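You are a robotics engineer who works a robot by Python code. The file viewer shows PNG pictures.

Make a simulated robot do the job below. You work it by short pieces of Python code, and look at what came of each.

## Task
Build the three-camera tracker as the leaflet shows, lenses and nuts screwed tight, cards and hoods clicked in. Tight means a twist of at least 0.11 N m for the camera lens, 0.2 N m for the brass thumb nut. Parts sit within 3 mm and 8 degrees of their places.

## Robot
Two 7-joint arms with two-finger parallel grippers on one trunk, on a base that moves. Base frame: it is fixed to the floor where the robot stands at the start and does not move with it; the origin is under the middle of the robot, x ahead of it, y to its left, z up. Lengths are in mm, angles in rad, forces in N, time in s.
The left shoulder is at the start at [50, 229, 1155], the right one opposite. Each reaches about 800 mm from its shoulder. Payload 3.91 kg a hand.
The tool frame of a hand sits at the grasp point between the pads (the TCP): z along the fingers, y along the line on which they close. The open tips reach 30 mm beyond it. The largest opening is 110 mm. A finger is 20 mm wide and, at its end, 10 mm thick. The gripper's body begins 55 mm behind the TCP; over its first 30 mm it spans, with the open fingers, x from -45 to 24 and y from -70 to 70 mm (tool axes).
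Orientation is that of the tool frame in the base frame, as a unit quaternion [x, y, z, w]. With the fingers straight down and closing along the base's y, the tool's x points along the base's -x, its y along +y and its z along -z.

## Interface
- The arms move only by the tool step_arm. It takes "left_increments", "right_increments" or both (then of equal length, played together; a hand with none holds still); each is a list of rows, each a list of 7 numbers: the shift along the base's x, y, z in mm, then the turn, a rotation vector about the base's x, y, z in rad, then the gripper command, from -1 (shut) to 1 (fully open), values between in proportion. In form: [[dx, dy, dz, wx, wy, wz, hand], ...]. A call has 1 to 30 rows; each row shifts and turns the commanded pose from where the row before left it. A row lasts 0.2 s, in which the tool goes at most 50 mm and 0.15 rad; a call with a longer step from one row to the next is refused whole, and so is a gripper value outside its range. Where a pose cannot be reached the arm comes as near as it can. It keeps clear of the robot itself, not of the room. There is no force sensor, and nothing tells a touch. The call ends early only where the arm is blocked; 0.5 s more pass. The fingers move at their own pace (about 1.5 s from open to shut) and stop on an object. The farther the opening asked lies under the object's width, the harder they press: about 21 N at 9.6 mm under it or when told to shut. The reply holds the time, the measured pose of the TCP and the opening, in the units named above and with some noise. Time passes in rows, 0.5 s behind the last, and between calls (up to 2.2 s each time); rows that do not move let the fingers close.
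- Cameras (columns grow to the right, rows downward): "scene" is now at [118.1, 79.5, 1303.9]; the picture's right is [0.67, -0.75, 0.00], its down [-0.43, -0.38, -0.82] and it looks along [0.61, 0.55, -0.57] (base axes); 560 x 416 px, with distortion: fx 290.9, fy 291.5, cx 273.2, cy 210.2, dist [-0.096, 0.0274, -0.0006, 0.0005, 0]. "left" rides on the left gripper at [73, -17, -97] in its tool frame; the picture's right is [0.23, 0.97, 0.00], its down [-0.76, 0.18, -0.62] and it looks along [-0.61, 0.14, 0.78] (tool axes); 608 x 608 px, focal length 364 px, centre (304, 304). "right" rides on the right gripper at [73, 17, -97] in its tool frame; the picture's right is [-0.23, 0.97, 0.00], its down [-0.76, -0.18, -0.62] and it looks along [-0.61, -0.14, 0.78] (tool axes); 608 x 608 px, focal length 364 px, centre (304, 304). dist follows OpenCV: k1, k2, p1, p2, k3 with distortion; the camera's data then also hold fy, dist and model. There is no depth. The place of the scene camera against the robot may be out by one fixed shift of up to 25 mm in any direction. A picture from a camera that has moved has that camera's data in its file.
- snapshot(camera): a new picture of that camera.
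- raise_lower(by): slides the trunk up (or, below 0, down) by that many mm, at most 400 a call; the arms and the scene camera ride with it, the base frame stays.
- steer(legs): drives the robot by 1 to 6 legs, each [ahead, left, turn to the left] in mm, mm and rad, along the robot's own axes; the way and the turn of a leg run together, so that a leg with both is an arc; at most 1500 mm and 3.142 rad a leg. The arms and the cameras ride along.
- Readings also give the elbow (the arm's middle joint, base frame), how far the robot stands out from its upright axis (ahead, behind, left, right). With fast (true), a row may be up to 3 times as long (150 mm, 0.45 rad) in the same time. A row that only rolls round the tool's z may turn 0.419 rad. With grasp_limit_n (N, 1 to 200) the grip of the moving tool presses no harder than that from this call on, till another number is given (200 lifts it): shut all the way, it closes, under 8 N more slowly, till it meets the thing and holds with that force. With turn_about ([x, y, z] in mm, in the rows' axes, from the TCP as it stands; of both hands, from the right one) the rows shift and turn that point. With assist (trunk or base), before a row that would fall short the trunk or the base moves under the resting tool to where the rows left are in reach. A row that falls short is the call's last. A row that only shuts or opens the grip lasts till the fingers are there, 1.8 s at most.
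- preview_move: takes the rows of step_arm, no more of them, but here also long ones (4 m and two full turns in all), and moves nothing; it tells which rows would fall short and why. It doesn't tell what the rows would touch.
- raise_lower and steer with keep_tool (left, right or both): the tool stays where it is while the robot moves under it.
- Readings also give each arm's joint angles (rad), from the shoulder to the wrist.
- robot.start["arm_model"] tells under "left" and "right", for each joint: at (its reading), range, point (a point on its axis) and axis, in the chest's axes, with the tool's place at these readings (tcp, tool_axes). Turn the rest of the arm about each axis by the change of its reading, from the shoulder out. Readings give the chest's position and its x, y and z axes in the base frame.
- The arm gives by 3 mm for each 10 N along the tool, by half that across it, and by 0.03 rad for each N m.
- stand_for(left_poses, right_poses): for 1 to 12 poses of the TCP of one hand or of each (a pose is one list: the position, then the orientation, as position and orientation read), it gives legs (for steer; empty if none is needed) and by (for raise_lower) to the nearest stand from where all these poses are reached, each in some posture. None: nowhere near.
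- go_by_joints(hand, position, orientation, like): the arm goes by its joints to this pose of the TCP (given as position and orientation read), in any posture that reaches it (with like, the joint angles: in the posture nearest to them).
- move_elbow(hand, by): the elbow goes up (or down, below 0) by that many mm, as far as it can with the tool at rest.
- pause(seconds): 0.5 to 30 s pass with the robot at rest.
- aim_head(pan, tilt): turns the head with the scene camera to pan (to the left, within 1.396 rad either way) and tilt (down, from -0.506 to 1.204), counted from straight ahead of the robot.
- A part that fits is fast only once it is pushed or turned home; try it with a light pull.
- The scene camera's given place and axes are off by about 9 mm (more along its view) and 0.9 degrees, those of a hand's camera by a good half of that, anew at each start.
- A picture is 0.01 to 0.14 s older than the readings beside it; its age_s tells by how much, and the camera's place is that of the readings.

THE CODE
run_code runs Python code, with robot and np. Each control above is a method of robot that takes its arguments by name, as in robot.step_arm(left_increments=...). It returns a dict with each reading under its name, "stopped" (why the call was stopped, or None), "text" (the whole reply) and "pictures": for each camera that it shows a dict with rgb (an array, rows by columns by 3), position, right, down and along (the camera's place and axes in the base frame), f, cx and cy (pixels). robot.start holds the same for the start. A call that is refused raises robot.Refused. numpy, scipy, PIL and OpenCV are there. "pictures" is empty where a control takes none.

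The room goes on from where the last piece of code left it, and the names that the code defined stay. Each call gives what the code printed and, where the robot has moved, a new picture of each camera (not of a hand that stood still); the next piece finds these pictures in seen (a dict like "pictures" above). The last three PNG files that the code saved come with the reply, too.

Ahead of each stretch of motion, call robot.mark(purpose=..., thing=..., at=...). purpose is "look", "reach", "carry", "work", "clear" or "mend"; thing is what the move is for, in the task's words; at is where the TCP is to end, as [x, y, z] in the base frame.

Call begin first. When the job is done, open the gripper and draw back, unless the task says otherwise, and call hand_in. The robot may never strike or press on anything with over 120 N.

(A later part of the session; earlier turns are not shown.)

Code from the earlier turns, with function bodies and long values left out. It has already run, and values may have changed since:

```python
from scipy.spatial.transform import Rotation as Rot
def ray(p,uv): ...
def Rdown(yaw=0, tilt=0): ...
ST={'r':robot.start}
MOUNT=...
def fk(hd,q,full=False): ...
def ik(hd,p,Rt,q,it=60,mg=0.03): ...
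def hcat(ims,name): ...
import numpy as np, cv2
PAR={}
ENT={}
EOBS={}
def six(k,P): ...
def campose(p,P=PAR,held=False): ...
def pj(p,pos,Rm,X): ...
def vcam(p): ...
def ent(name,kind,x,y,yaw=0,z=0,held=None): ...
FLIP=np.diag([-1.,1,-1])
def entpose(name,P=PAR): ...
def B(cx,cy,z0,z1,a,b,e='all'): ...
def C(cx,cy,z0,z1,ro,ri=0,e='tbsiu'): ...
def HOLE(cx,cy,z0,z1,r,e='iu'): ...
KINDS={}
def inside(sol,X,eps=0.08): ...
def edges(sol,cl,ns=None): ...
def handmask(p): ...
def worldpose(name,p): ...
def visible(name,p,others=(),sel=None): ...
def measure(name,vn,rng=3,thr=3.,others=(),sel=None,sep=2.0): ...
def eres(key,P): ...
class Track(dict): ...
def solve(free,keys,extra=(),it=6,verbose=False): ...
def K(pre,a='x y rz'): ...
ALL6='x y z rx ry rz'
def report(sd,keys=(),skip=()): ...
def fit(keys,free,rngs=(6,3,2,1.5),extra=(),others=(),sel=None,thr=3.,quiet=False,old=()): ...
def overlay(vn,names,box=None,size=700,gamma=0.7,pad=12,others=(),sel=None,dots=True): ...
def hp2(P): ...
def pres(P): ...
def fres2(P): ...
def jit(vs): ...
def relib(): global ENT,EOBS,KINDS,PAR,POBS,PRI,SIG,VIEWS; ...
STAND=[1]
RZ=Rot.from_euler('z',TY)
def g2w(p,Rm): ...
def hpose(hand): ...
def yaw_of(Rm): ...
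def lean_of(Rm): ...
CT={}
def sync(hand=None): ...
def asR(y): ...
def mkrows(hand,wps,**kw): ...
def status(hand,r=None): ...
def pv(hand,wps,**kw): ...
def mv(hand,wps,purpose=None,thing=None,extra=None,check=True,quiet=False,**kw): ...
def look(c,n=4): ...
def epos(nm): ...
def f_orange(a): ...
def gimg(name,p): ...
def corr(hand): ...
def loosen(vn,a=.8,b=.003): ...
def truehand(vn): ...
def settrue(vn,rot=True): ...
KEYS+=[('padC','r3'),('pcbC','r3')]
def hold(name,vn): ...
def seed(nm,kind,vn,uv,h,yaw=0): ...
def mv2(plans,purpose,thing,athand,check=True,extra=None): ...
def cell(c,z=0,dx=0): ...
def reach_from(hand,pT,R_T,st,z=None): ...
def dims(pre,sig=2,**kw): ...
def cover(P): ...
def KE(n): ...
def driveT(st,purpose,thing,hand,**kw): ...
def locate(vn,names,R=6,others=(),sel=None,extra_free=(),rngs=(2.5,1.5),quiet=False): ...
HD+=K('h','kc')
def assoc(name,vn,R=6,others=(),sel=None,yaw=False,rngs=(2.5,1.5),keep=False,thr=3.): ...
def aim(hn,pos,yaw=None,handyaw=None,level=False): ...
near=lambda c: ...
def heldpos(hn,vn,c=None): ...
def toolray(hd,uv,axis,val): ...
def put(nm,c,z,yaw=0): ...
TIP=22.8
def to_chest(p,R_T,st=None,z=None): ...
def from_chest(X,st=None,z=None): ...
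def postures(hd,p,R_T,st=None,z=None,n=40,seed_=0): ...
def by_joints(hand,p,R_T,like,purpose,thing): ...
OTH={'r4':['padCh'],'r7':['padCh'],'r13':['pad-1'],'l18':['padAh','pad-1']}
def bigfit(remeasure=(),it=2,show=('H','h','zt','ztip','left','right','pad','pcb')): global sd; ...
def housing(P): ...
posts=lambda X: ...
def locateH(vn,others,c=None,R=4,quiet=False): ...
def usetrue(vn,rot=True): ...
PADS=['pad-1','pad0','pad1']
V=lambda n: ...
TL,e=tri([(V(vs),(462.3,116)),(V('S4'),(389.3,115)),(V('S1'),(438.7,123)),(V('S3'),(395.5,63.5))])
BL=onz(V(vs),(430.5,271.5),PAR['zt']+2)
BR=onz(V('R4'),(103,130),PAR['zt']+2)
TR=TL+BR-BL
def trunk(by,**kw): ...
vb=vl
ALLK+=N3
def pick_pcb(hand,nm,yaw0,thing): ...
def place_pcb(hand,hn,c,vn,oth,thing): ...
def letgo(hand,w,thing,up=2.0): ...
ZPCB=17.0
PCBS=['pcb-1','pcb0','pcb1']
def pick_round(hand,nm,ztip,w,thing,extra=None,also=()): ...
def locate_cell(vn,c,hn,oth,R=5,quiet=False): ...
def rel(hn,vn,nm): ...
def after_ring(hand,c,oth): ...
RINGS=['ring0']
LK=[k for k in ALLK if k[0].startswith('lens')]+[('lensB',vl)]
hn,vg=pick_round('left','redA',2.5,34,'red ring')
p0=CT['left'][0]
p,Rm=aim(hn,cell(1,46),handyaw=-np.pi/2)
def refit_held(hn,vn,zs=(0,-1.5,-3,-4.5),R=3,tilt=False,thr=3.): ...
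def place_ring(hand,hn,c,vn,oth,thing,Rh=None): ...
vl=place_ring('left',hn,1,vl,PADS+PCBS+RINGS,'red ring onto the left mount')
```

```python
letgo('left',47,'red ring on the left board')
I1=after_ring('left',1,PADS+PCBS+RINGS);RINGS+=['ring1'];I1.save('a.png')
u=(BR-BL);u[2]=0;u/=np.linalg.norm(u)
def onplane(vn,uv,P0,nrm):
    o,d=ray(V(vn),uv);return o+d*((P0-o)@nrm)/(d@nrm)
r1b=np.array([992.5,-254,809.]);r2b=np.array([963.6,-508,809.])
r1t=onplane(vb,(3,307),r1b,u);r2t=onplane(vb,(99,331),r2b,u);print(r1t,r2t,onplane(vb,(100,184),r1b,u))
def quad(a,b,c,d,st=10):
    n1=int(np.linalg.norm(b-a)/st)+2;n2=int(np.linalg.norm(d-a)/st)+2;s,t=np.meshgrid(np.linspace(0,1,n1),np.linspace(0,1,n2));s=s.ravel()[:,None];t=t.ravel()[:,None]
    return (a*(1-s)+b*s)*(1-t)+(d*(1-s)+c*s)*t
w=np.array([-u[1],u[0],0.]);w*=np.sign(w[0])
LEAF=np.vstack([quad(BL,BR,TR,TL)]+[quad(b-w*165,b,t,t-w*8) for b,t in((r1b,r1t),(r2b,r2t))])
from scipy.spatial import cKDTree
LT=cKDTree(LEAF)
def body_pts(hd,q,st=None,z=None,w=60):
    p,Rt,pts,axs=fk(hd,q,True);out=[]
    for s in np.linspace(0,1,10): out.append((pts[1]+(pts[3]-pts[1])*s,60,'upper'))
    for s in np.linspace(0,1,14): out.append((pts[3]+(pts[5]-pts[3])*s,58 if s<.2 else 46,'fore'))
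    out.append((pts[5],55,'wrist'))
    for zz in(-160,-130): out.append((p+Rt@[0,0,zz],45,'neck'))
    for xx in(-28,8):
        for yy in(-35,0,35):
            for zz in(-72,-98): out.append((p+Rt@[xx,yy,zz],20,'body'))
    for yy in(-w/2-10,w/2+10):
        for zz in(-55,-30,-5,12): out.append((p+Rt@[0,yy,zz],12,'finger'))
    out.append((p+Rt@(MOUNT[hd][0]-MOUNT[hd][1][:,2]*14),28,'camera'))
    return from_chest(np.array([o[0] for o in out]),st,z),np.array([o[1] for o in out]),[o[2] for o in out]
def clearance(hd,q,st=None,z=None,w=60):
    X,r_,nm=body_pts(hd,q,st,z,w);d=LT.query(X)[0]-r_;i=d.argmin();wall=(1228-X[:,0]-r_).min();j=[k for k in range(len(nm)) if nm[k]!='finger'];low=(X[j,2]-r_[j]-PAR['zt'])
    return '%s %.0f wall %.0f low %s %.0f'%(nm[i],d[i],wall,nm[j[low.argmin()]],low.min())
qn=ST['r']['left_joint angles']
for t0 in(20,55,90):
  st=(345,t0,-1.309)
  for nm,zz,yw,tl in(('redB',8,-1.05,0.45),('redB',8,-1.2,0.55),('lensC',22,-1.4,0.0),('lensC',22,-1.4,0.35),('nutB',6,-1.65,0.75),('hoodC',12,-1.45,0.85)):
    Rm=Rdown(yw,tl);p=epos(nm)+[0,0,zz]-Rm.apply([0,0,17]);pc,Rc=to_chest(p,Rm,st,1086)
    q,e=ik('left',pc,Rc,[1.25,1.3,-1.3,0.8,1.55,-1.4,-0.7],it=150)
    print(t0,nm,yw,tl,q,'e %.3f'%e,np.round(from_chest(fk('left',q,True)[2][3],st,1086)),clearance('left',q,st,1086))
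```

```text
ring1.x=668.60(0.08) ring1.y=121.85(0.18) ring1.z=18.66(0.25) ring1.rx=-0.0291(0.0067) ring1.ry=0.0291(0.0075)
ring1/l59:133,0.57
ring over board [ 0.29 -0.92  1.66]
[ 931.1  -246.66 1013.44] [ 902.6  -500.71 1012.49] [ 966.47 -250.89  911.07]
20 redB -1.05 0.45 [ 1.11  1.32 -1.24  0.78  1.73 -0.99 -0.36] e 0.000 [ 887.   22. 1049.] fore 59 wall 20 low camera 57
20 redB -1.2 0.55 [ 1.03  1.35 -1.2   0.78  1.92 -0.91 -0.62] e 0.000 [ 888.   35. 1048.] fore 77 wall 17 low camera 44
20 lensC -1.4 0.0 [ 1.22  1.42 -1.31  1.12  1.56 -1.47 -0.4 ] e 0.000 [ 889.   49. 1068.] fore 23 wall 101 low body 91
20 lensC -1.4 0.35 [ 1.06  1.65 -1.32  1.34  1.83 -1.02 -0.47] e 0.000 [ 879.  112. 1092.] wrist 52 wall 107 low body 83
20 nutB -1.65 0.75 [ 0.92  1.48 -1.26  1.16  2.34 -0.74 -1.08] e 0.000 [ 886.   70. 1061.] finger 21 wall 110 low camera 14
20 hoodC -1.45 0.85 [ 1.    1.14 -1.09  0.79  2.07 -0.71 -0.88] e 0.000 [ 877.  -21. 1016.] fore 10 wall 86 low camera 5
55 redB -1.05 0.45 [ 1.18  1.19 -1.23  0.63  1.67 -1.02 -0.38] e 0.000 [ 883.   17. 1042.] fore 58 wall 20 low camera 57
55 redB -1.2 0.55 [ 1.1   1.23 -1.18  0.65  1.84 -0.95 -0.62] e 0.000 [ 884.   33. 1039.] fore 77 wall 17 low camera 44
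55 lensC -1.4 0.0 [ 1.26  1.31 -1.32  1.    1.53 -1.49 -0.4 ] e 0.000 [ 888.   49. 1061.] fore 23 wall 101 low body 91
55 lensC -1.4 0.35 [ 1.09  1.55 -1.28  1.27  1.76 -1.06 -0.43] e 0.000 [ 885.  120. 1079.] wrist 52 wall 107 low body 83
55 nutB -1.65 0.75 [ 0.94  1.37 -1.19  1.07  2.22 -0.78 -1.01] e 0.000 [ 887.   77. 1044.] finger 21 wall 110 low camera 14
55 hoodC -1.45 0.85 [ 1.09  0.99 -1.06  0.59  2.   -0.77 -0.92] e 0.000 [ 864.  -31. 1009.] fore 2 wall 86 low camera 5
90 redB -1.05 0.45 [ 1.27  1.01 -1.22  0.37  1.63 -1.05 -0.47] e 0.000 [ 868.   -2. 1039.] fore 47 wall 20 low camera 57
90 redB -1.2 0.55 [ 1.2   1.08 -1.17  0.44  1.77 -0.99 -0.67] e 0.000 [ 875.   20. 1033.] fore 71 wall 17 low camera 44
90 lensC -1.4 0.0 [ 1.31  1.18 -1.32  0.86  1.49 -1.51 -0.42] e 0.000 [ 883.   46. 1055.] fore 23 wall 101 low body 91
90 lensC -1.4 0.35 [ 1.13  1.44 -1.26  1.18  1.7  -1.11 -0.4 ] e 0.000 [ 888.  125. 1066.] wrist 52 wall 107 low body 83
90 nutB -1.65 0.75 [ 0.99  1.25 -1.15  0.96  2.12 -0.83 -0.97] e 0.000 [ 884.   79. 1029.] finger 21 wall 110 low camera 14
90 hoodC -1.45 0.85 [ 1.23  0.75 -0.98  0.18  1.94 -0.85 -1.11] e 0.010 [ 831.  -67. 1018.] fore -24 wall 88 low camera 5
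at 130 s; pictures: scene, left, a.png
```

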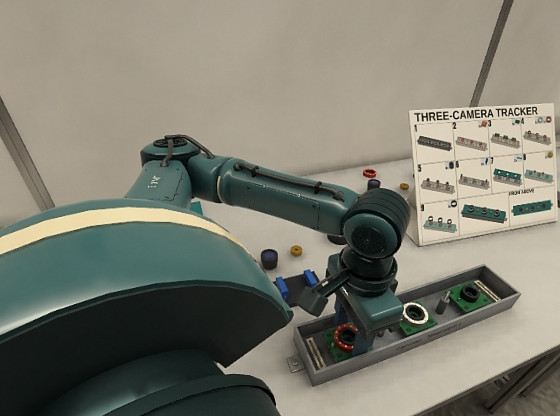

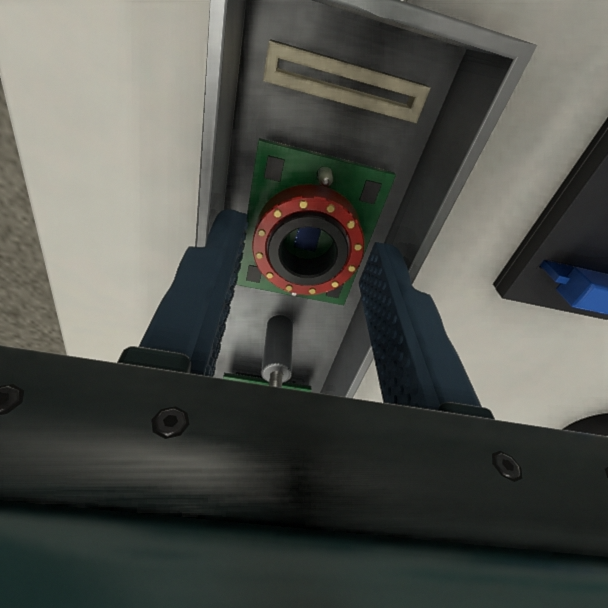

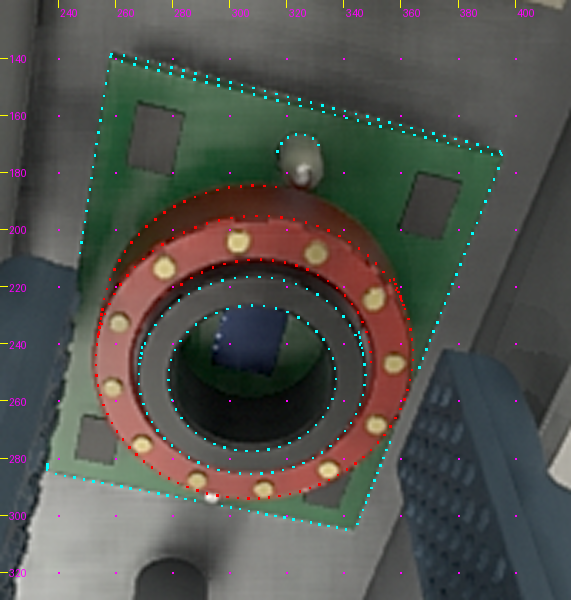

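```python
def simulate(hand,wps,st=None,z=None,q0=None,w=60,**kw):
    """follow the rows with my own arm model; worst clearance to the leaflet"""
    rows,*_=mkrows(hand,wps,**kw);p,Rm=CT[hand];q=np.array(q0 if q0 is not None else ST['r'][hand+'_joint angles']);worst=(1e9,)
    for r in rows:
        p=p+RZ.inv().apply(r[:3]);Rm=Rot.from_rotvec(RZ.inv().apply(r[3:6]))*Rm;q,e=ik(hand,*to_chest(p,Rm,st,z),q)
        X,r_,nm=body_pts(hand,q,st,z,w);d=LT.query(X)[0]-r_
        if d.min()<worst[0]: worst=(round(d.min()),nm[d.argmin()],np.round(p))
    print('sim end q',q,'e %.3f'%e,'worst',worst,'end:',clearance(hand,q,st,z,w))
p0=CT['left'][0]
mv('left',[([p0[0],p0[1],900],None,None,25),([1030,250,925],Rdown(-1.3,0.3),55)],'reach','red ring (far)')
S2st=(346,84,-1.309)
driveT(S2st,'reach','red ring (far)','left')
vl=look('left',4);locate(vl,['hoodA','lensC'],R=6,extra_free=K('st%d'%STAND[0],'x y'));usetrue(vl)
TILT=0.55;Rg=Rdown(-1.15,TILT)
def corner_pose(nm,Rm,zc,back=4.):
    """TCP for a tilted grip: the low fingertip corner zc above the table and `back` mm short of the thing's centre"""
    f=Rm.apply([-1,0,0]);f[2]=0;f/=np.linalg.norm(f);c=epos(nm)-f*back;c[2]=PAR['zt']+zc
    return c-Rm.apply([9.5,0,TIP])
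pg=corner_pose('redB',Rg,1.5);print(pg)
wps=[(pg+[-22,45,62],Rg,None,30),(pg+[-4,9,32],None,None,20)]
simulate('left',wps+[(pg,None)]);print(pv('left',wps+[(pg,None)]))
```

```text
t=133.3 left p=[1031.18  246.96  923.7 ] yaw=-1.298 err=[ 1.18 -3.04 -1.3 ] rerr=[-0.0015, 0.0032, 0.0011] w=54.4 q=[1.33, 1.99, -1.39, 1.66, 1.77, -1.25, -0.34] elbow=[ 830.  542. 1116.] chest z=1087
leg [259.84 -67.1    0.  ] stop None  chest T [ 347.12   83.28 1087.7 ] hrel -1.3076 [278.0, 218.5, -0.875] [ 0. -0.  1.]
t=135.4 left p=[1033.98  -20.15  924.25] yaw=-1.296 err=[ 0.28 -2.05 -0.75] rerr=[0.0001, 0.0033, 0.0021] w=54.4 q=[1.33, 1.99, -1.39, 1.66, 1.76, -1.25, -0.34] elbow=[ 835.  273. 1117.] chest z=1088
t=135.4 right p=[ 175.44 -252.    924.2 ] yaw=-0.485 err=[ 1.64 -0.83 -2.56] rerr=[-0.0011, 0.0003, -0.0015] w=46.0 q=[2.24, 1.27, -2.16, 2.49, 1.74, -1.46, 0.34] elbow=[-118. -190. 1148.] chest z=1088
l60 shift [ 0.11 -0.33 -0.35] [-0.0007, -0.0003, -0.0026] sd [0.75 0.74 0.41]
st5.x=0.66(0.85) st5.y=-2.05(0.76)
hoodA/l60:314,0.19 lensC/l60:152,0.21
[1159.59 -236.53  833.43]
sim end q [ 1.25  1.15 -1.39  0.58  1.88 -0.91 -0.55] e 0.000 worst (73, 'fore', array([1160., -237.,  833.])) end: fore 73 wall 17 low camera 47
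True
at 135 s; pictures: scene, right, left
```

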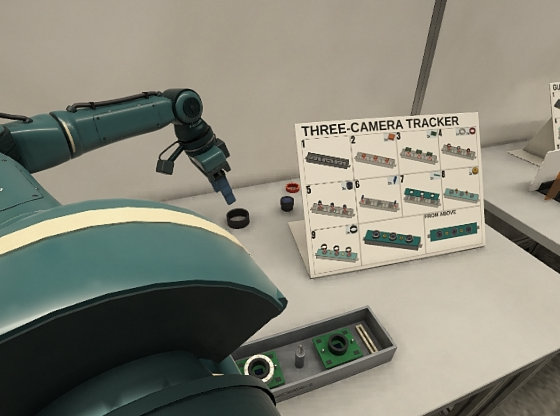

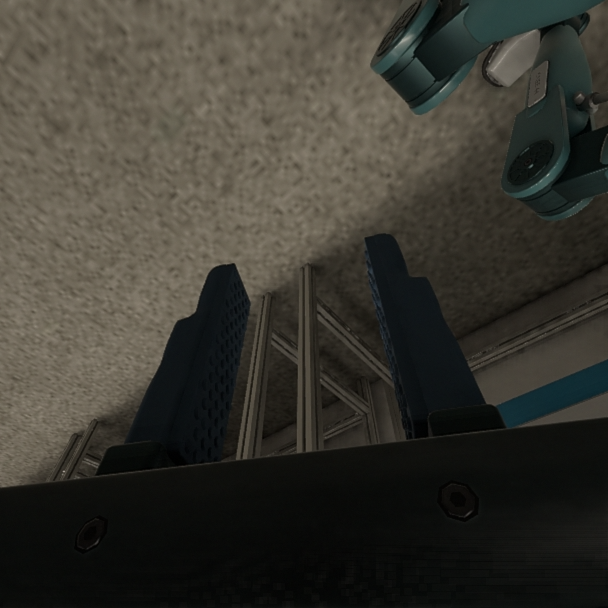

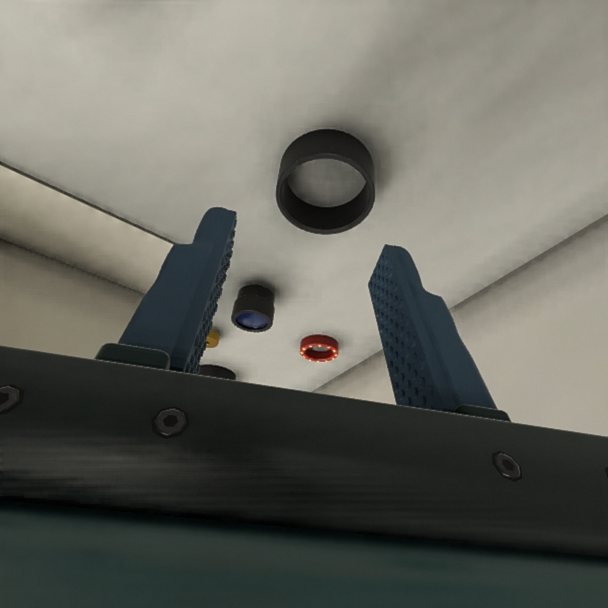

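```python
mv('left',wps,'reach','red ring (far)')
vl=look('left',6);locate(vl,['redB'],R=5);usetrue(vl);print(clearance('left',ST['r']['left_joint angles'],w=54))
overlay(vl,['redB','nutB','hoodC','lensC'],box=(0,60,608,430),size=1200).save('a.png')
```

```text
t=138.2 left p=[1156.66 -227.    865.32] yaw=-1.149 err=[ 1.06  0.53 -0.11] rerr=[-0.0007, -0.0031, 0.0029] w=54.4 q=[1.27, 1.26, -1.33, 0.76, 1.76, -0.96, -0.43] elbow=[ 889.   66. 1058.] chest z=1088
l61 shift [-1.42 -1.62  1.31] [-0.0017, 0.0027, -0.0037] sd [0.36 0.3  0.38]

redB/l61:212,0.29
fore 77 wall 27 low camera 80
at 138 s; pictures: scene, left, a.png
```

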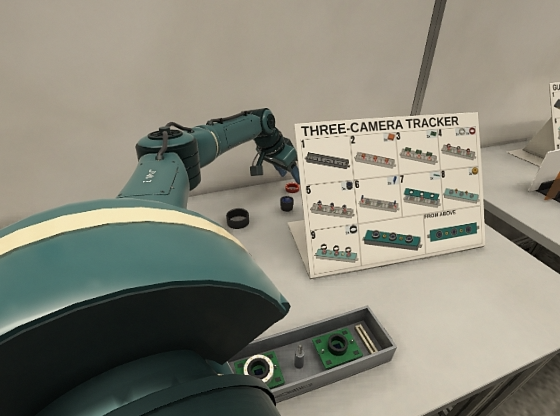

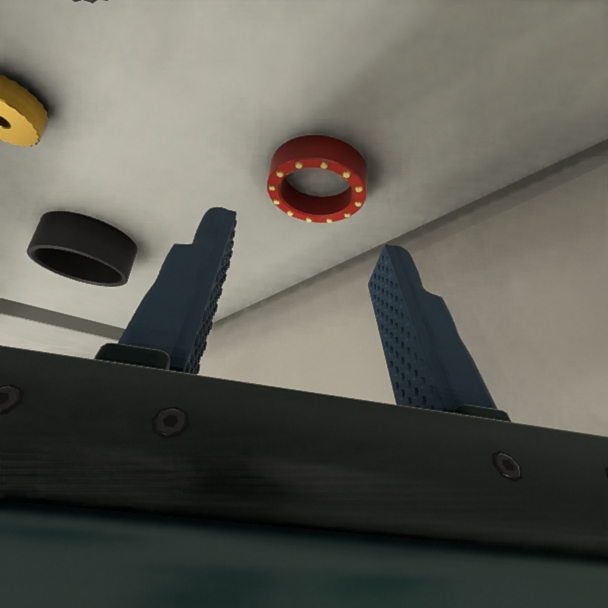

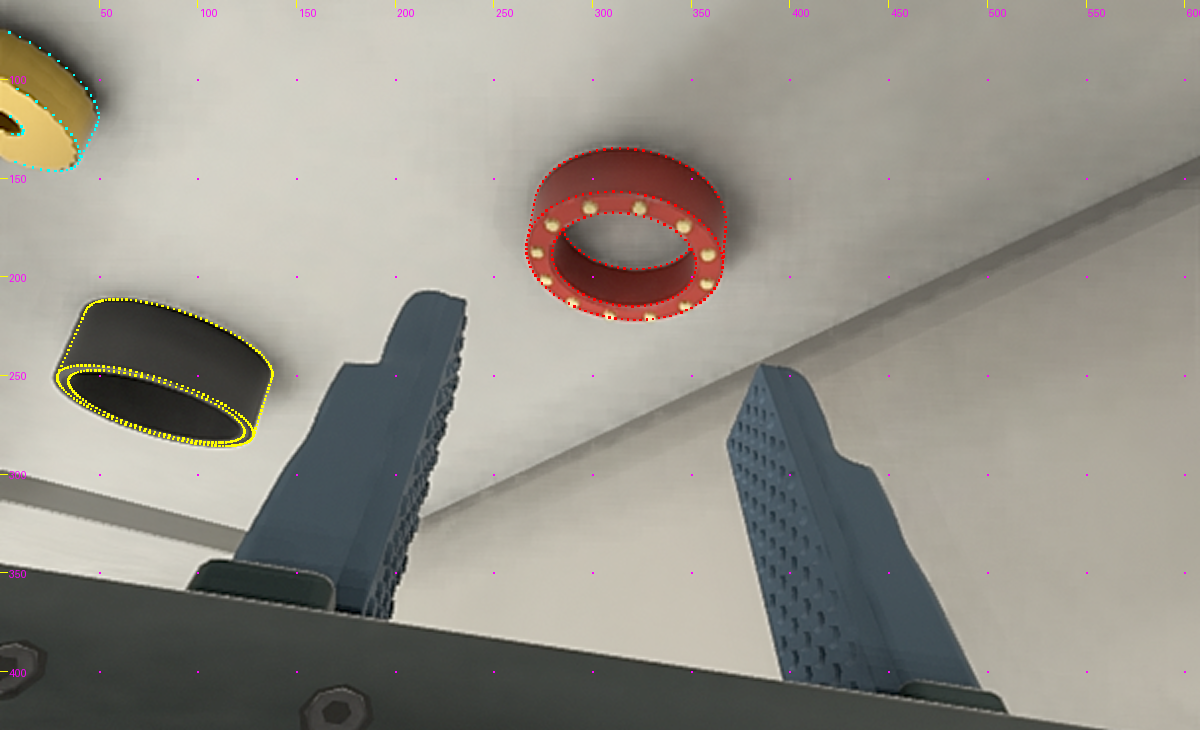

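```python
pg=corner_pose('redB',Rg,1.2,3.)
mv('left',[(pg+[0,0,10],Rg,None,11),(pg,None,None,5)],'reach','red ring (far)',quiet=True,ease=False)
mv('left',[(None,None,0)],'work','grip the red ring')
vg=look('left',6);locate(vg,['redB','hoodC'],R=3,extra_free=K('redB','x y'));hn=hold('redB',vg);usetrue(vg,False)
p0=CT['left'][0]
mv('left',[(p0+[0,0,3],None,None,3),(p0+[-3,6,22],None,None,10)],'carry','red ring to the right mount',ease=False)
vl=look('left',6);sv=six(hn,PAR);refit_held(hn,vl,zs=(0,-2),tilt=True)
hcat([overlay(vg,[hn],box=(220,150,400,330),size=600),overlay(vl,[hn],box=(220,150,400,330),size=600)],'a.png')
```

```text
t=140.6 left p=[1160.88 -236.67  832.57] yaw=-1.149 err=[ 0.88  0.77 -0.56] rerr=[0.0011, -0.0034, 0.0029] w=40.8 q=[1.2, 1.16, -1.3, 0.6, 1.82, -0.92, -0.53] elbow=[ 885.   38. 1043.] chest z=1088
l62 shift [-0.11 -1.79  0.77] [-0.0028, 0.0018, -0.0001] sd [0.55 0.45 0.32]
redB.x=1163.34(0.37) redB.y=-244.09(0.46)
redB/l62:182,0.33 hoodC/l62:72,0.11
redBh [-8.425, 0.157, -25.3, -0.017, 0.552, 1.205]
t=141.9 left p=[1159.33 -230.73  853.83] yaw=-1.149 err=[ 1.66  1.88 -1.65] rerr=[0.0015, -0.0019, 0.0026] w=40.8 q=[1.27, 1.23, -1.38, 0.7, 1.82, -0.94, -0.47] elbow=[ 885.   54. 1055.] chest z=1088
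redBh [-8.239, 0.144, -25.637, -0.006, 0.548, 1.205] res 0.31 n 185
at 142 s; pictures: scene, left, a.png
```

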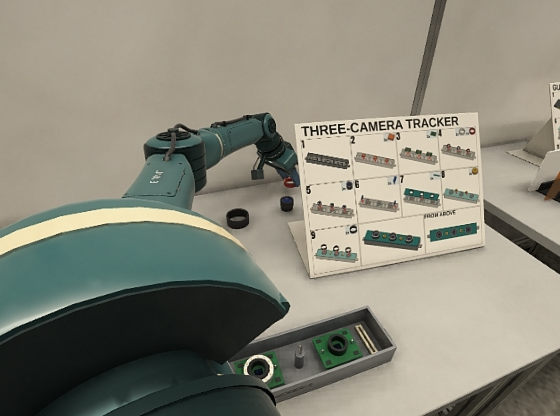

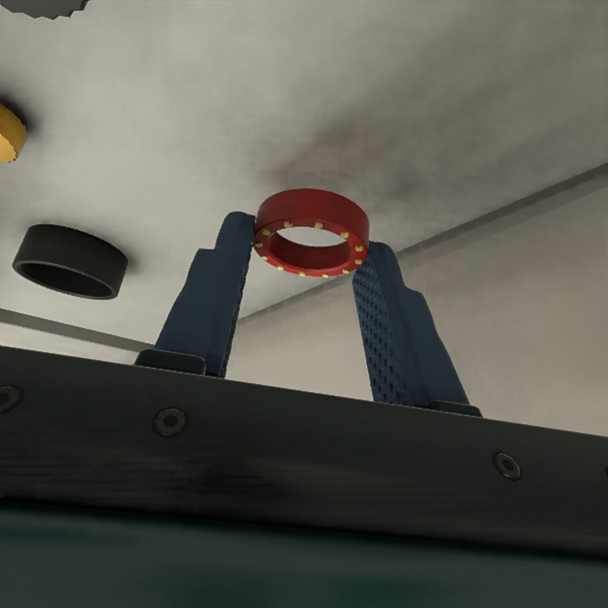

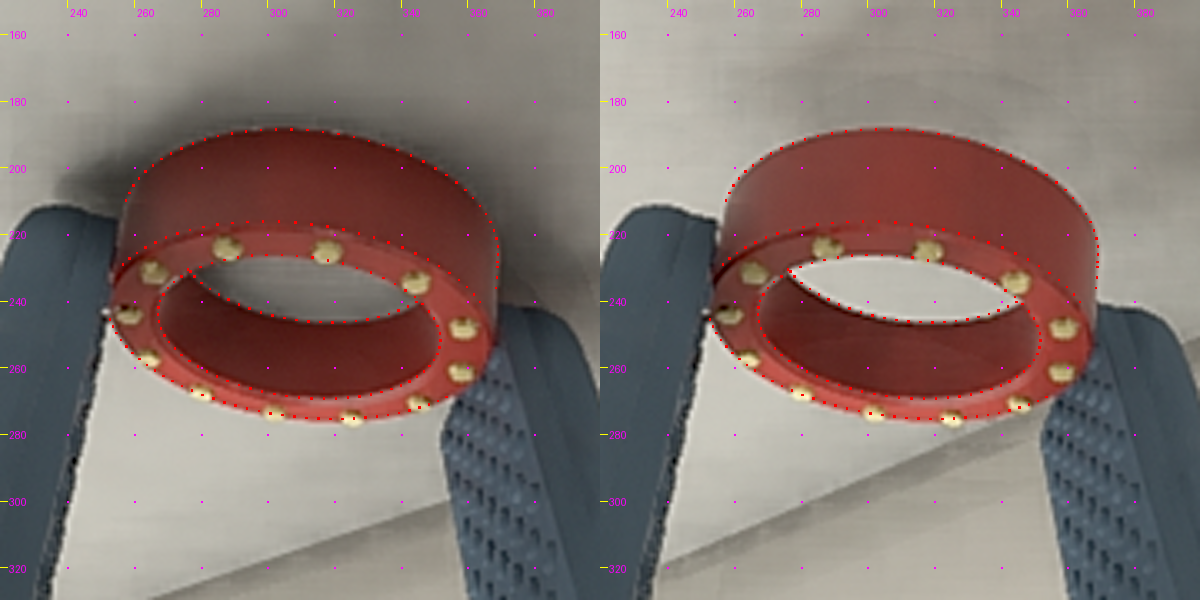

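```python
def hand_cloud(hand,w):
    pts=[]
    for s in(-1,1):
        for x in np.linspace(-10,10,9):
            for z in np.r_[np.arange(TIP,-55,-2.)]:
                th=10 if z>-5 else 15
                for y in(0,th/2,th): pts.append([x,s*(w/2+y),z])
    for x in np.linspace(-45,24,15):
        for y in np.linspace(-max(50,w/2+16),max(50,w/2+16),21): pts.append([x,y,-55])
    c=MOUNT[hand][0]-MOUNT[hand][1][:,2]*14
    for a in np.linspace(-20,20,7):
        for b in np.linspace(-20,20,7):
            for d in(-20,0,20): pts.append(c+MOUNT[hand][1]@[a,b,d])
    return np.array(pts)
def gap(hand,p,Rm,w,names,mx=8):
    X=p+Rm.apply(hand_cloud(hand,w));out={}
    for nm in names:
        o,Re=entpose(nm);Y=(X-o)@Re;sol=[s for s in KINDS[ENT[nm]['kind']](PAR) if s[0]!='hole'];g=mx
        for e in np.arange(0,mx,0.5):
            if inside(sol,Y,-e).any(): g=e;break
        if g<mx: out[nm]=float(g)
    return out
PAR[hn+'.rx']=0
for yw in(-2.2,-2.36,-2.5,-2.65,-2.9,-3.14):
    Rh=Rdown(yw,PAR[hn+'.ry'])
    for z in(2.6,6.5):
        p=epos('pcb-1')+[0,0,z]-Rh.apply(FLIP@six(hn,PAR)[:3]);q,e=ik('left',*to_chest(p,Rh),[1.2,1.2,-1.3,2.3,1.4,-1.5,0])
        print(yw,z,gap('left',p,Rh,41,['H','pcb-1']),gap('left',p,Rh,46,['H','pcb-1']),q,'e %.3f'%e,clearance('left',q,w=46))
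```

```text
-2.2 2.6 {'H': 3.0, 'pcb-1': 1.5} {'H': 1.5, 'pcb-1': 1.5} [ 0.78  1.75 -1.21  2.48  1.43 -0.67 -0.17] e 0.062 body 107 wall 294 low camera 62
-2.2 6.5 {'H': 3.5, 'pcb-1': 5.5} {'H': 1.5, 'pcb-1': 5.5} [ 0.79  1.75 -1.2   2.48  1.46 -0.68 -0.18] e 0.065 body 108 wall 295 low camera 66
-2.36 2.6 {'H': 4.0, 'pcb-1': 1.5} {'H': 3.0, 'pcb-1': 1.5} [ 0.92  1.74 -1.31  2.48  1.54 -0.73 -0.38] e 0.016 body 114 wall 295 low camera 66
-2.36 6.5 {'H': 5.0, 'pcb-1': 5.5} {'H': 3.0, 'pcb-1': 5.5} [ 0.92  1.75 -1.3   2.48  1.56 -0.74 -0.39] e 0.019 body 116 wall 295 low camera 70
-2.5 2.6 {'H': 4.5, 'pcb-1': 1.5} {'H': 4.5, 'pcb-1': 1.5} [ 0.97  1.72 -1.34  2.45  1.64 -0.79 -0.58] e 0.000 body 116 wall 293 low camera 67
-2.5 6.5 {'H': 7.0, 'pcb-1': 5.5} {'H': 5.5, 'pcb-1': 5.5} [ 0.98  1.73 -1.33  2.46  1.65 -0.8  -0.58] e 0.000 body 118 wall 294 low camera 71
-2.65 2.6 {'H': 3.5, 'pcb-1': 1.5} {'H': 3.5, 'pcb-1': 1.5} [ 0.98  1.69 -1.33  2.4   1.75 -0.86 -0.78] e 0.000 camera 112 wall 290 low camera 67
-2.65 6.5 {'H': 5.5, 'pcb-1': 5.5} {'H': 5.5, 'pcb-1': 5.5} [ 0.99  1.69 -1.32  2.41  1.76 -0.87 -0.78] e 0.000 camera 113 wall 291 low camera 71
-2.9 2.6 {'H': 0.5, 'pcb-1': 1.5} {'H': 0.5, 'pcb-1': 1.5} [ 1.02  1.61 -1.32  2.32  1.86 -1.01 -1.05] e 0.000 camera 81 wall 285 low camera 67
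-2.9 6.5 {'H': 2.5, 'pcb-1': 5.5} {'H': 2.5, 'pcb-1': 5.5} [ 1.03  1.62 -1.31  2.32  1.87 -1.02 -1.05] e 0.000 camera 82 wall 285 low camera 71
-3.14 2.6 {'H': 0.0, 'pcb-1': 1.5} {'H': 0.0, 'pcb-1': 1.5} [ 1.04  1.53 -1.31  2.24  1.92 -1.17 -1.26] e 0.000 camera 55 wall 280 low camera 67
-3.14 6.5 {'H': 2.0, 'pcb-1': 5.5} {'H': 2.0, 'pcb-1': 5.5} [ 1.05  1.53 -1.3   2.25  1.93 -1.18 -1.26] e 0.000 camera 57 wall 281 low camera 71
at 142 s; pictures: none, as the robot has not moved
```

```python
Rh=Rdown(-2.6,PAR[hn+'.ry']);p=epos('pcb-1')+[0,0,30]-Rh.apply(FLIP@six(hn,PAR)[:3]);p0=CT['left'][0]
wps=[(p0+[-20,45,45],None,None,25),([1050,-60,920],Rdown(-1.3,.55)),([800,-60,915],Rdown(-2.1,.55)),(p+[15,8,22],Rh),(p,None,None,12)]
simulate('left',wps,w=42)
mv('left',wps,'carry','red ring to the right mount')
vl=look('left',6);refit_held(hn,vl,zs=(0,-2),tilt=True);locate_cell(vl,-1,hn,PADS+PCBS+RINGS);rel(hn,vl,'pcb-1')
overlay(vl,['H',hn,'pcb-1'],box=(60,0,560,400),size=1400,others=[hn,'H']+PADS+PCBS).save('a.png')
```

```text
sim end q [ 1.3   1.72 -1.52  2.44  1.78 -0.95 -0.7 ] e 0.000 worst (69, 'finger', array([842., -60., 916.])) end: camera 128 wall 295 low camera 95
t=146.8 left p=[ 674.12 -120.15  879.25] yaw=-2.603 err=[ 1.28  3.53 -1.45] rerr=[-0.0025, -0.0001, -0.0015] w=40.7 q=[1.27, 1.75, -1.49, 2.46, 1.78, -0.95, -0.7] elbow=[ 869.  206. 1096.] chest z=1085
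redBh [-7.97, 0.315, -26.106, -0.003, 0.537, 1.205] res 0.43 n 184
l64 shift [-4.14 -0.92 -0.06] [0.0096, 0.0053, 0.0002] sd [0.16 0.18 0.27] res 0.46
pcb-1 at [ 0.74  1.55 17.  ] n 166 res 0.53
redBh from pcb-1 [-4.3   1.33 28.  ] lean [0.016, -0.003]
at 147 s; pictures: scene, left, a.png
```

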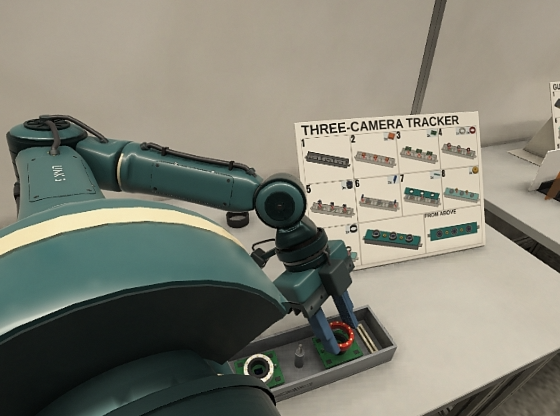

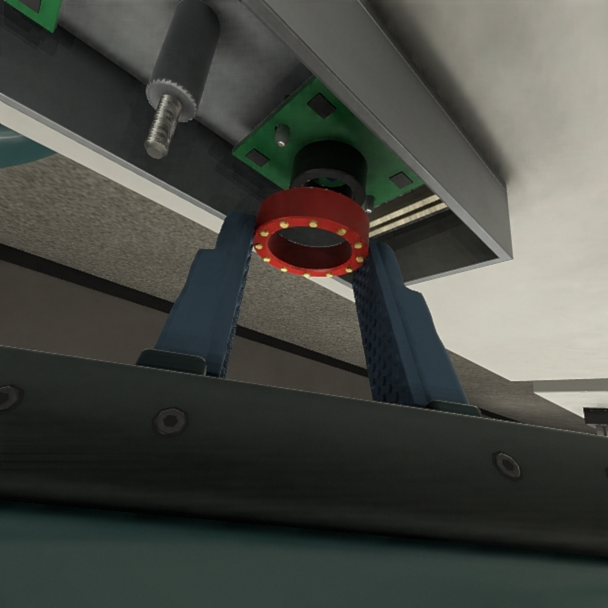

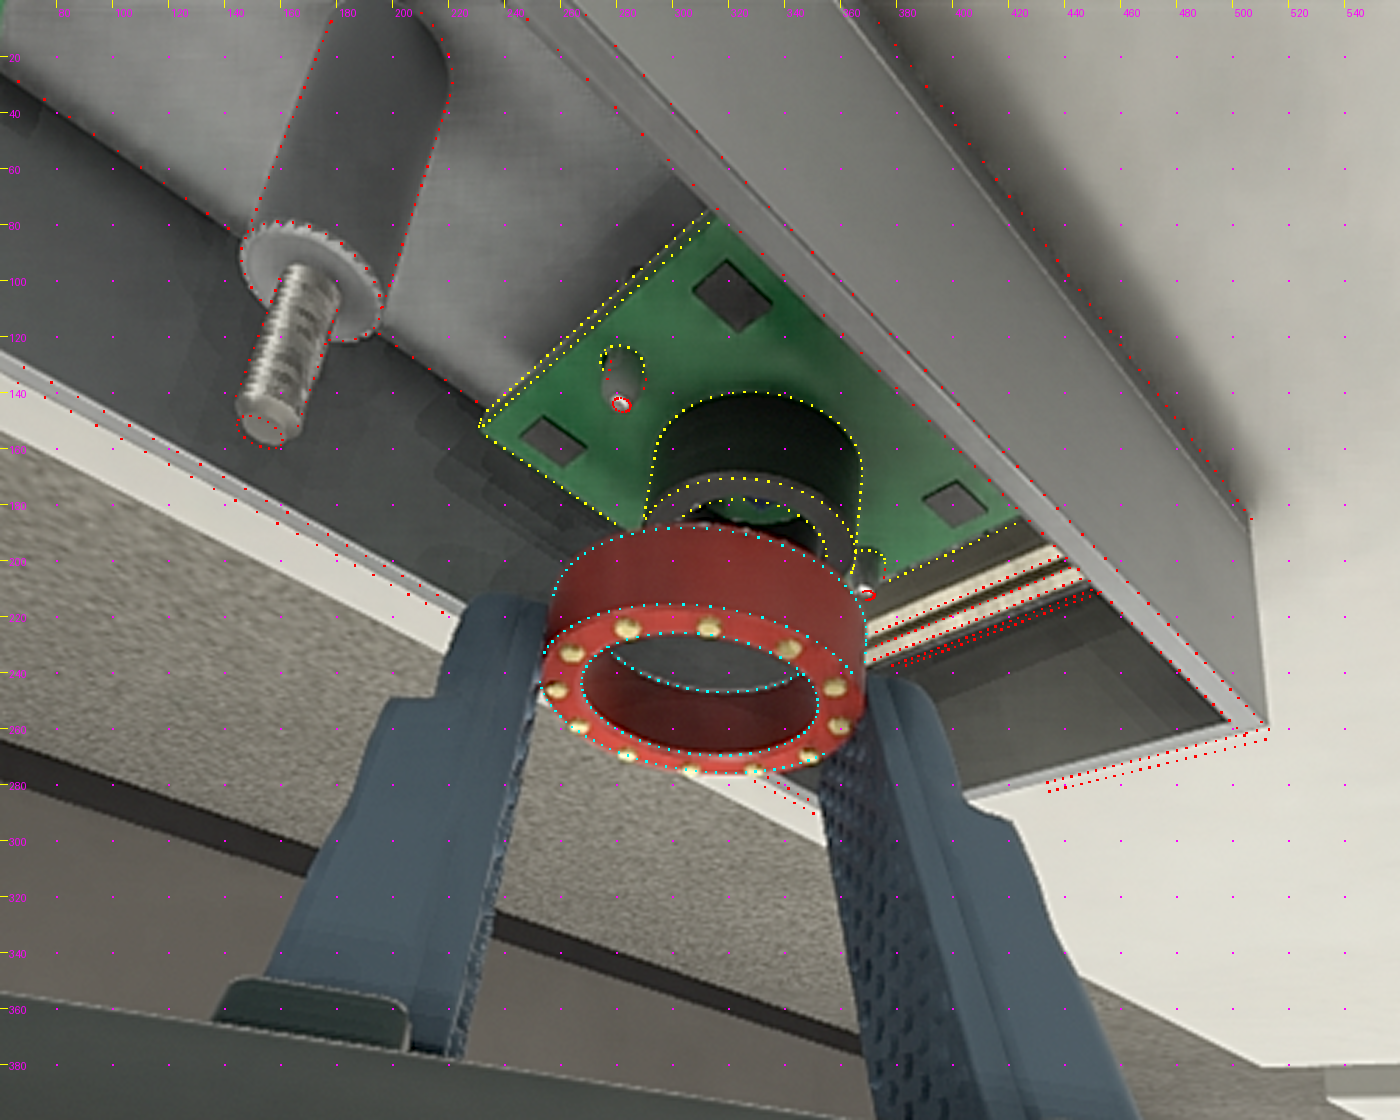

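```python
def locate_ms(vn,names,others=(),starts=None,R=4,sel=None,thr=2.):
    best=None;ks=[(n,vn) for n in names];fr=K(vn,ALL6)
    for s0 in (starts or [(0,0,0),(0,0,1.5),(0,0,-1.5)]):
        for k in fr: PAR[k]=0
        for k,v_ in zip(fr,s0): PAR[k]=v_
        if R:
            o=assoc(names[0],vn,R=R,others=[x for x in others if x!=names[0]],sel=sel,rngs=(2.5,))
            if o is not None: PAR[vn+'.x']-=o[0]-PAR[names[0]+'.x'];PAR[vn+'.y']-=o[1]-PAR[names[0]+'.y']
        for rg in(4,3,2,1.5):
            for n in names: measure(n,vn,rg,thr,[x for x in others if x!=n],sel)
            solve(fr,ks,it=2)
        e=np.concatenate([np.abs(eres(k,PAR)) for k in ks if k in EOBS]);sc=np.exp(-(e/0.5)**2).sum()
        print('  start',s0,'->',np.round(six(vn,PAR),3).tolist(),'score %.0f'%sc,'res %.2f'%np.median(e))
        if best is None or sc>best[0]: best=(sc,{k:PAR[k] for k in fr},{k:EOBS[k] for k in ks if k in EOBS})
    PAR.update(best[1]);EOBS.update(best[2])
put('pcb-1',-1,ZPCB)
oth=[hn,'H']+PADS+PCBS+RINGS
locate_ms(vl,['pcb-1','H'],oth,starts=[(0,0,0),(0,0,1.5),(0,0,-1.5),(0,0,3)],R=5)
rel(hn,vl,'pcb-1')
overlay(vl,['H',hn,'pcb-1'],box=(100,40,540,320),size=1400,others=oth).save('a.png')
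```

```text
start (0, 0, 0) -> [-3.064, 0.008, 0.959, -0.001, 0.006, 0.002] score 208 res 0.61
  start (0, 0, 1.5) -> [-3.078, 0.165, 1.027, -0.001, 0.006, 0.002] score 214 res 0.63
  start (0, 0, -1.5) -> [0.107, 5.721, -3.346, -0.017, -0.001, -0.0] score 55 res 0.66
  start (0, 0, 3) -> [-2.883, 0.045, 1.039, -0.001, 0.007, 0.001] score 223 res 0.59
redBh from pcb-1 [-2.34  2.97 30.  ] lean [0.018, 0.007]
at 147 s; pictures: a.png
```

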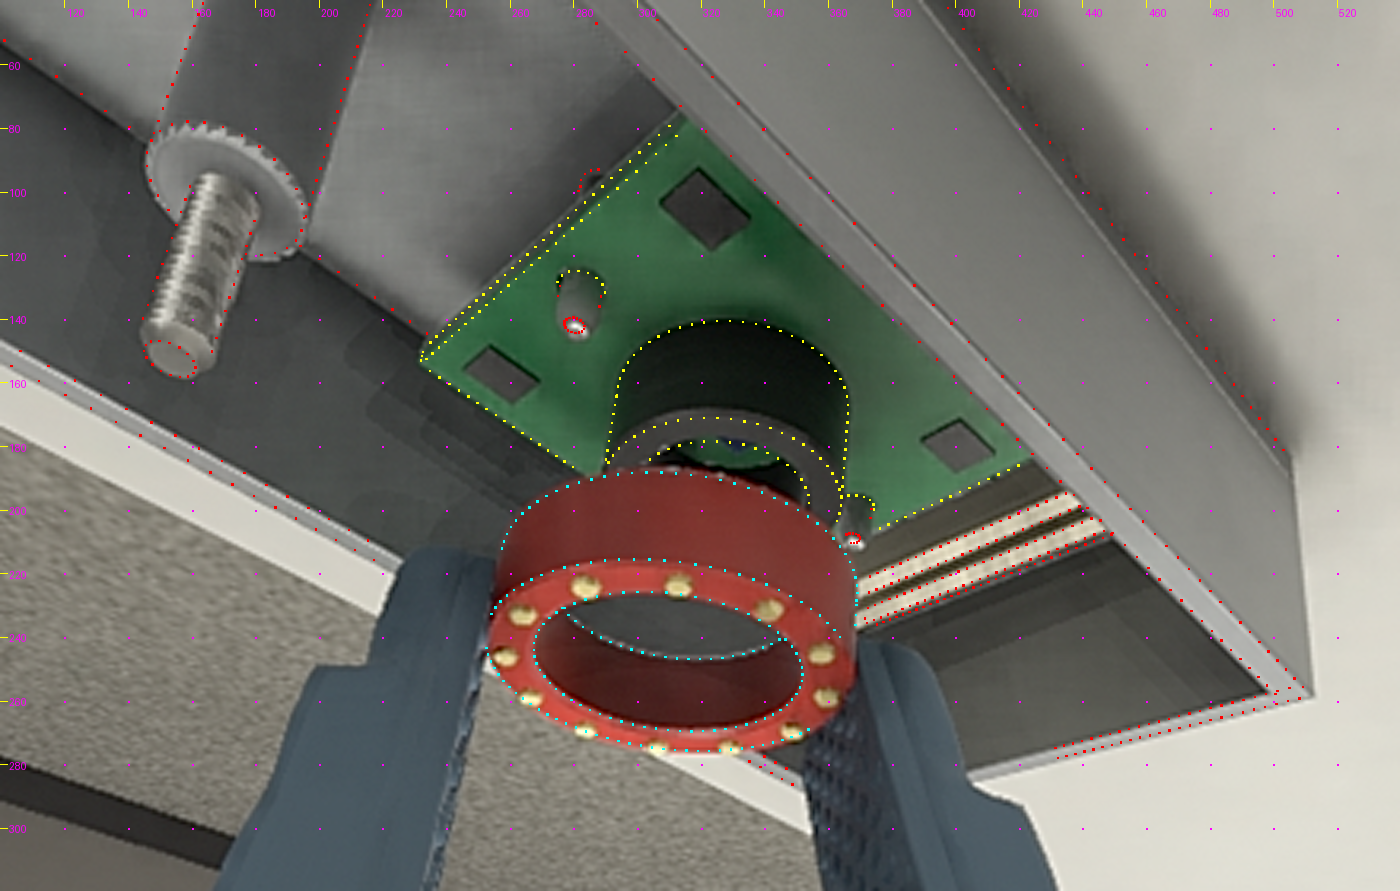

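```python
vside=vl;OTH[vl]=oth
for v_,o in(('l43',['pcbAh']+PADS+['pcb0','pcb-1']),('r28',['pcbCh']+PADS),('l24',['padBh','pad1','pad-1'])): OTH[v_]=o
HK=[('H',v_) for v_ in OTH];PK=[('pcbC',v_) for v_ in('r1','r2','r16','R4')]+[('pcbA','l21'),('pcb-1',vl)]
HV=list(OTH);far=[k for k in KEYS if k[0]=='H']
fr=HD+K('h','tc pc')+K('pcb','a b h H ro ri hr hp')+K('pcb-1','x y z rz')+jit(HV+['r1','r2','r16','R4','l21'])
for rg in(3.5,3,2,1.5):
    for n,v_ in HK+[('pcb-1',vl)]: measure(n,v_,rg if v_==vl else 1.5,2,[o for o in OTH[v_] if o!=n])
    sd=solve(fr,HK+PK+far,[pres],it=3)
report(sd,HK+PK);print(np.round(six(vl,PAR),3).tolist(),epos('pcb-1')-cell(-1));rel(hn,vl,'pcb-1')
overlay(vl,['H',hn,'pcb-1'],box=(100,40,540,320),size=1400,others=oth).save('a.png')
```

```text
h.L=399.13(0.15) h.W=79.78(0.05) h.H=38.93(0.10) h.w=3.75(0.03) h.f=3.96(0.12) h.pit=124.84(0.08) h.pi=31.06(0.16) h.pw=2.70(0.09) h.ph=6.63(0.18) h.pr=2.43(0.05) h.pH=24.76(0.26) h.sr=6.80(0.03) h.sH=38.23(0.15) h.tr=2.88(0.06) h.tH=56.71(0.15) h.ky=177.67(0.07) h.kb=10.98(0.05) h.kH=12.14(0.14) h.ka=53.71(0.15) h.kd=3.56(0.06) h.kc=46.60(0.29) h.tc=1.98(0.04) h.pc=1.07(0.17) pcb.a=49.67(0.10) pcb.b=61.69(0.15) pcb.h=2.67(0.09) pcb.H=16.40(0.11) pcb.ro=14.61(0.04) pcb.ri=10.63(0.06) pcb.hr=2.77(0.10) pcb.hp=24.90(0.08) pcb-1.x=668.40(0.27) pcb-1.y=-126.20(0.22) pcb-1.z=17.42(0.32) pcb-1.rz=-0.0068(0.0039)
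H/r4:970,0.27 H/r7:652,0.16 H/r13:1006,0.21 H/l18:675,0.22 H/l23:536,0.26 H/l64:451,0.29 H/l43:561,0.26 H/r28:541,0.23 H/l24:441,0.29 pcbC/r1:350,0.11 pcbC/r2:277,0.17 pcbC/r16:282,0.21 pcbC/R4:272,0.08 pcbA/l21:246,0.11 pcb-1/l64:186,0.24
[-3.077, -0.078, 1.372, 0.002, 0.003, -0.0] [ 0.92  0.92 17.42]
redBh from pcb-1 [-3.25  2.28 29.37] lean [0.014, 0.004]
at 147 s; pictures: a.png
```

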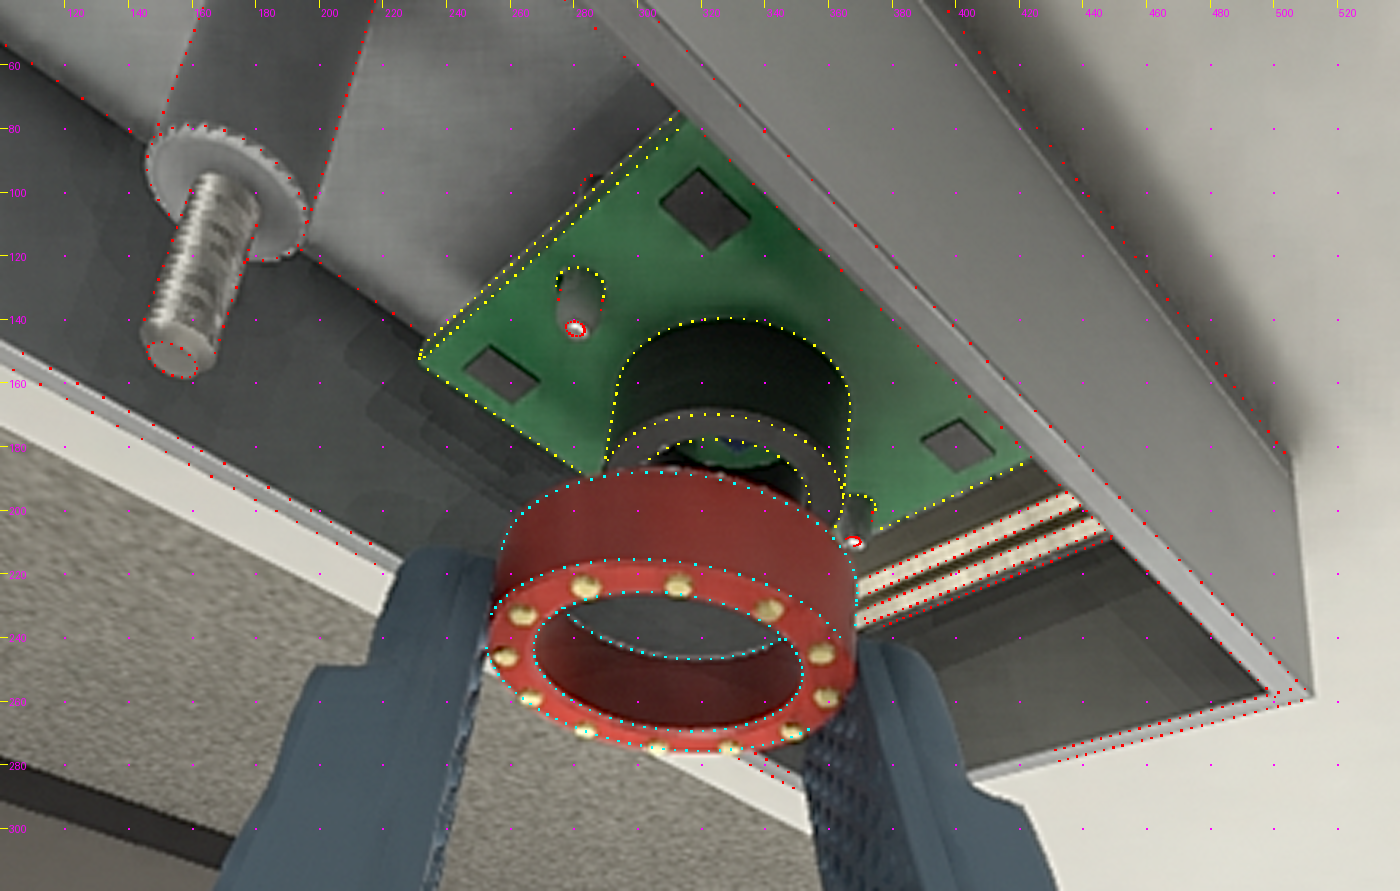

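```python
put('pcb-1',-1,ZPCB);locateH('l40',PADS+['pcb-1'],-1,R=2);fit([('pcb-1','l40')],K('pcb-1','x y z rz'),rngs=(2,1.5),others=['H']);print(epos('pcb-1')-cell(-1))
def relocate(vn,names,oth,rngs=(2.5,1.5)):
    for rg in rngs:
        for n in names: measure(n,vn,rg,2,[x for x in oth if x!=n])
        solve(K(vn,ALL6),[(n,vn) for n in names],it=3)
    print(vn,np.round(six(vn,PAR),3).tolist(),['%.2f'%np.median(np.abs(eres((n,vn),PAR))) for n in names if (n,vn) in EOBS and len(EOBS[(n,vn)]['i'])])
relocate(vl,['H','pcb-1'],oth)
PAR[hn+'.y']=0.1;PAR[hn+'.rx']=0;fit([(hn,vl)],K(hn,'x z ry'),rngs=(1.5,1.5));rel(hn,vl,'pcb-1')
Rh=Rdown(-2.6,PAR[hn+'.ry']);tg=lambda z:epos('pcb-1')+[0,0,z]-Rh.apply(FLIP@six(hn,PAR)[:3])
usetrue(vl);v0=vl
mv('left',[(tg(23),Rh,None,5),(tg(18.2),Rh,None,3)],'carry','red ring onto the right mount',ease=False)
vl=look('left',8)
s0=six(v0,PAR)[:3];locate_ms(vl,['H','pcb-1'],oth,starts=[tuple(s0),tuple(s0+[0,0,-1]),tuple(s0+[1,1,0])],R=2);fit([(hn,vl)],K(hn,'x z ry'),rngs=(1.5,1.5),others=['pcb-1']);rel(hn,vl,'pcb-1');print(truehand(vl)[0]-CT['left'][0])
overlay(vl,['H',hn,'pcb-1'],box=(100,40,540,320),size=1400,others=oth).save('a.png')
```

```text
l40 shift [0.05 1.41 0.48] [0.0008, -0.0016, 0.0018] sd [0.2  0.17 0.13] res 0.27
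pcb-1.x=667.42(0.05) pcb-1.y=-127.10(0.13) pcb-1.z=16.37(0.24) pcb-1.rz=0.0010(0.0035)
pcb-1/l40:239,0.48
[-0.06  0.02 16.37]
l64 [-3.245, -0.121, 1.273, 0.002, 0.003, 0.001] ['0.29', '0.42']
redBh.x=-8.47(0.13) redBh.z=-25.09(0.24) redBh.ry=0.5397(0.0026)
redBh/l64:184,0.48
redBh from pcb-1 [-1.69  3.74 30.95] lean [0.01, 0.005]
t=148.1 left p=[ 675.47 -124.41  867.12] yaw=-2.600 err=[ 3.27 -0.3  -0.85] rerr=[0.0003, -0.0029, 0.0006] w=40.7 q=[1.24, 1.72, -1.51, 2.44, 1.74, -0.92, -0.69] elbow=[ 877.  197. 1094.] chest z=1085
  start (np.float64(-3.244586924695609), np.float64(-0.12149337971169993), np.float64(1.2727504558570115)) -> [-3.492, 0.217, 0.479, 0.0, 0.0, -0.002] score 300 res 0.34
  start (np.float64(-3.244586924695609), np.float64(-0.12149337971169993), np.float64(0.2727504558570115)) -> [-3.518, 0.233, 0.47, 0.0, 0.0, -0.002] score 299 res 0.34
  start (np.float64(-2.244586924695609), np.float64(0.8785066202883001), np.float64(1.2727504558570115)) -> [-3.494, 0.221, 0.478, 0.0, 0.0, -0.002] score 301 res 0.34
redBh.x=-8.62(0.16) redBh.z=-24.54(0.28) redBh.ry=0.5366(0.0026)
redBh/l65:185,0.33
redBh from pcb-1 [ 0.03  0.35 18.21] lean [-0.0, 0.001]
[-0.39  0.12 -0.37]
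at 148 s; pictures: scene, left, a.png
```

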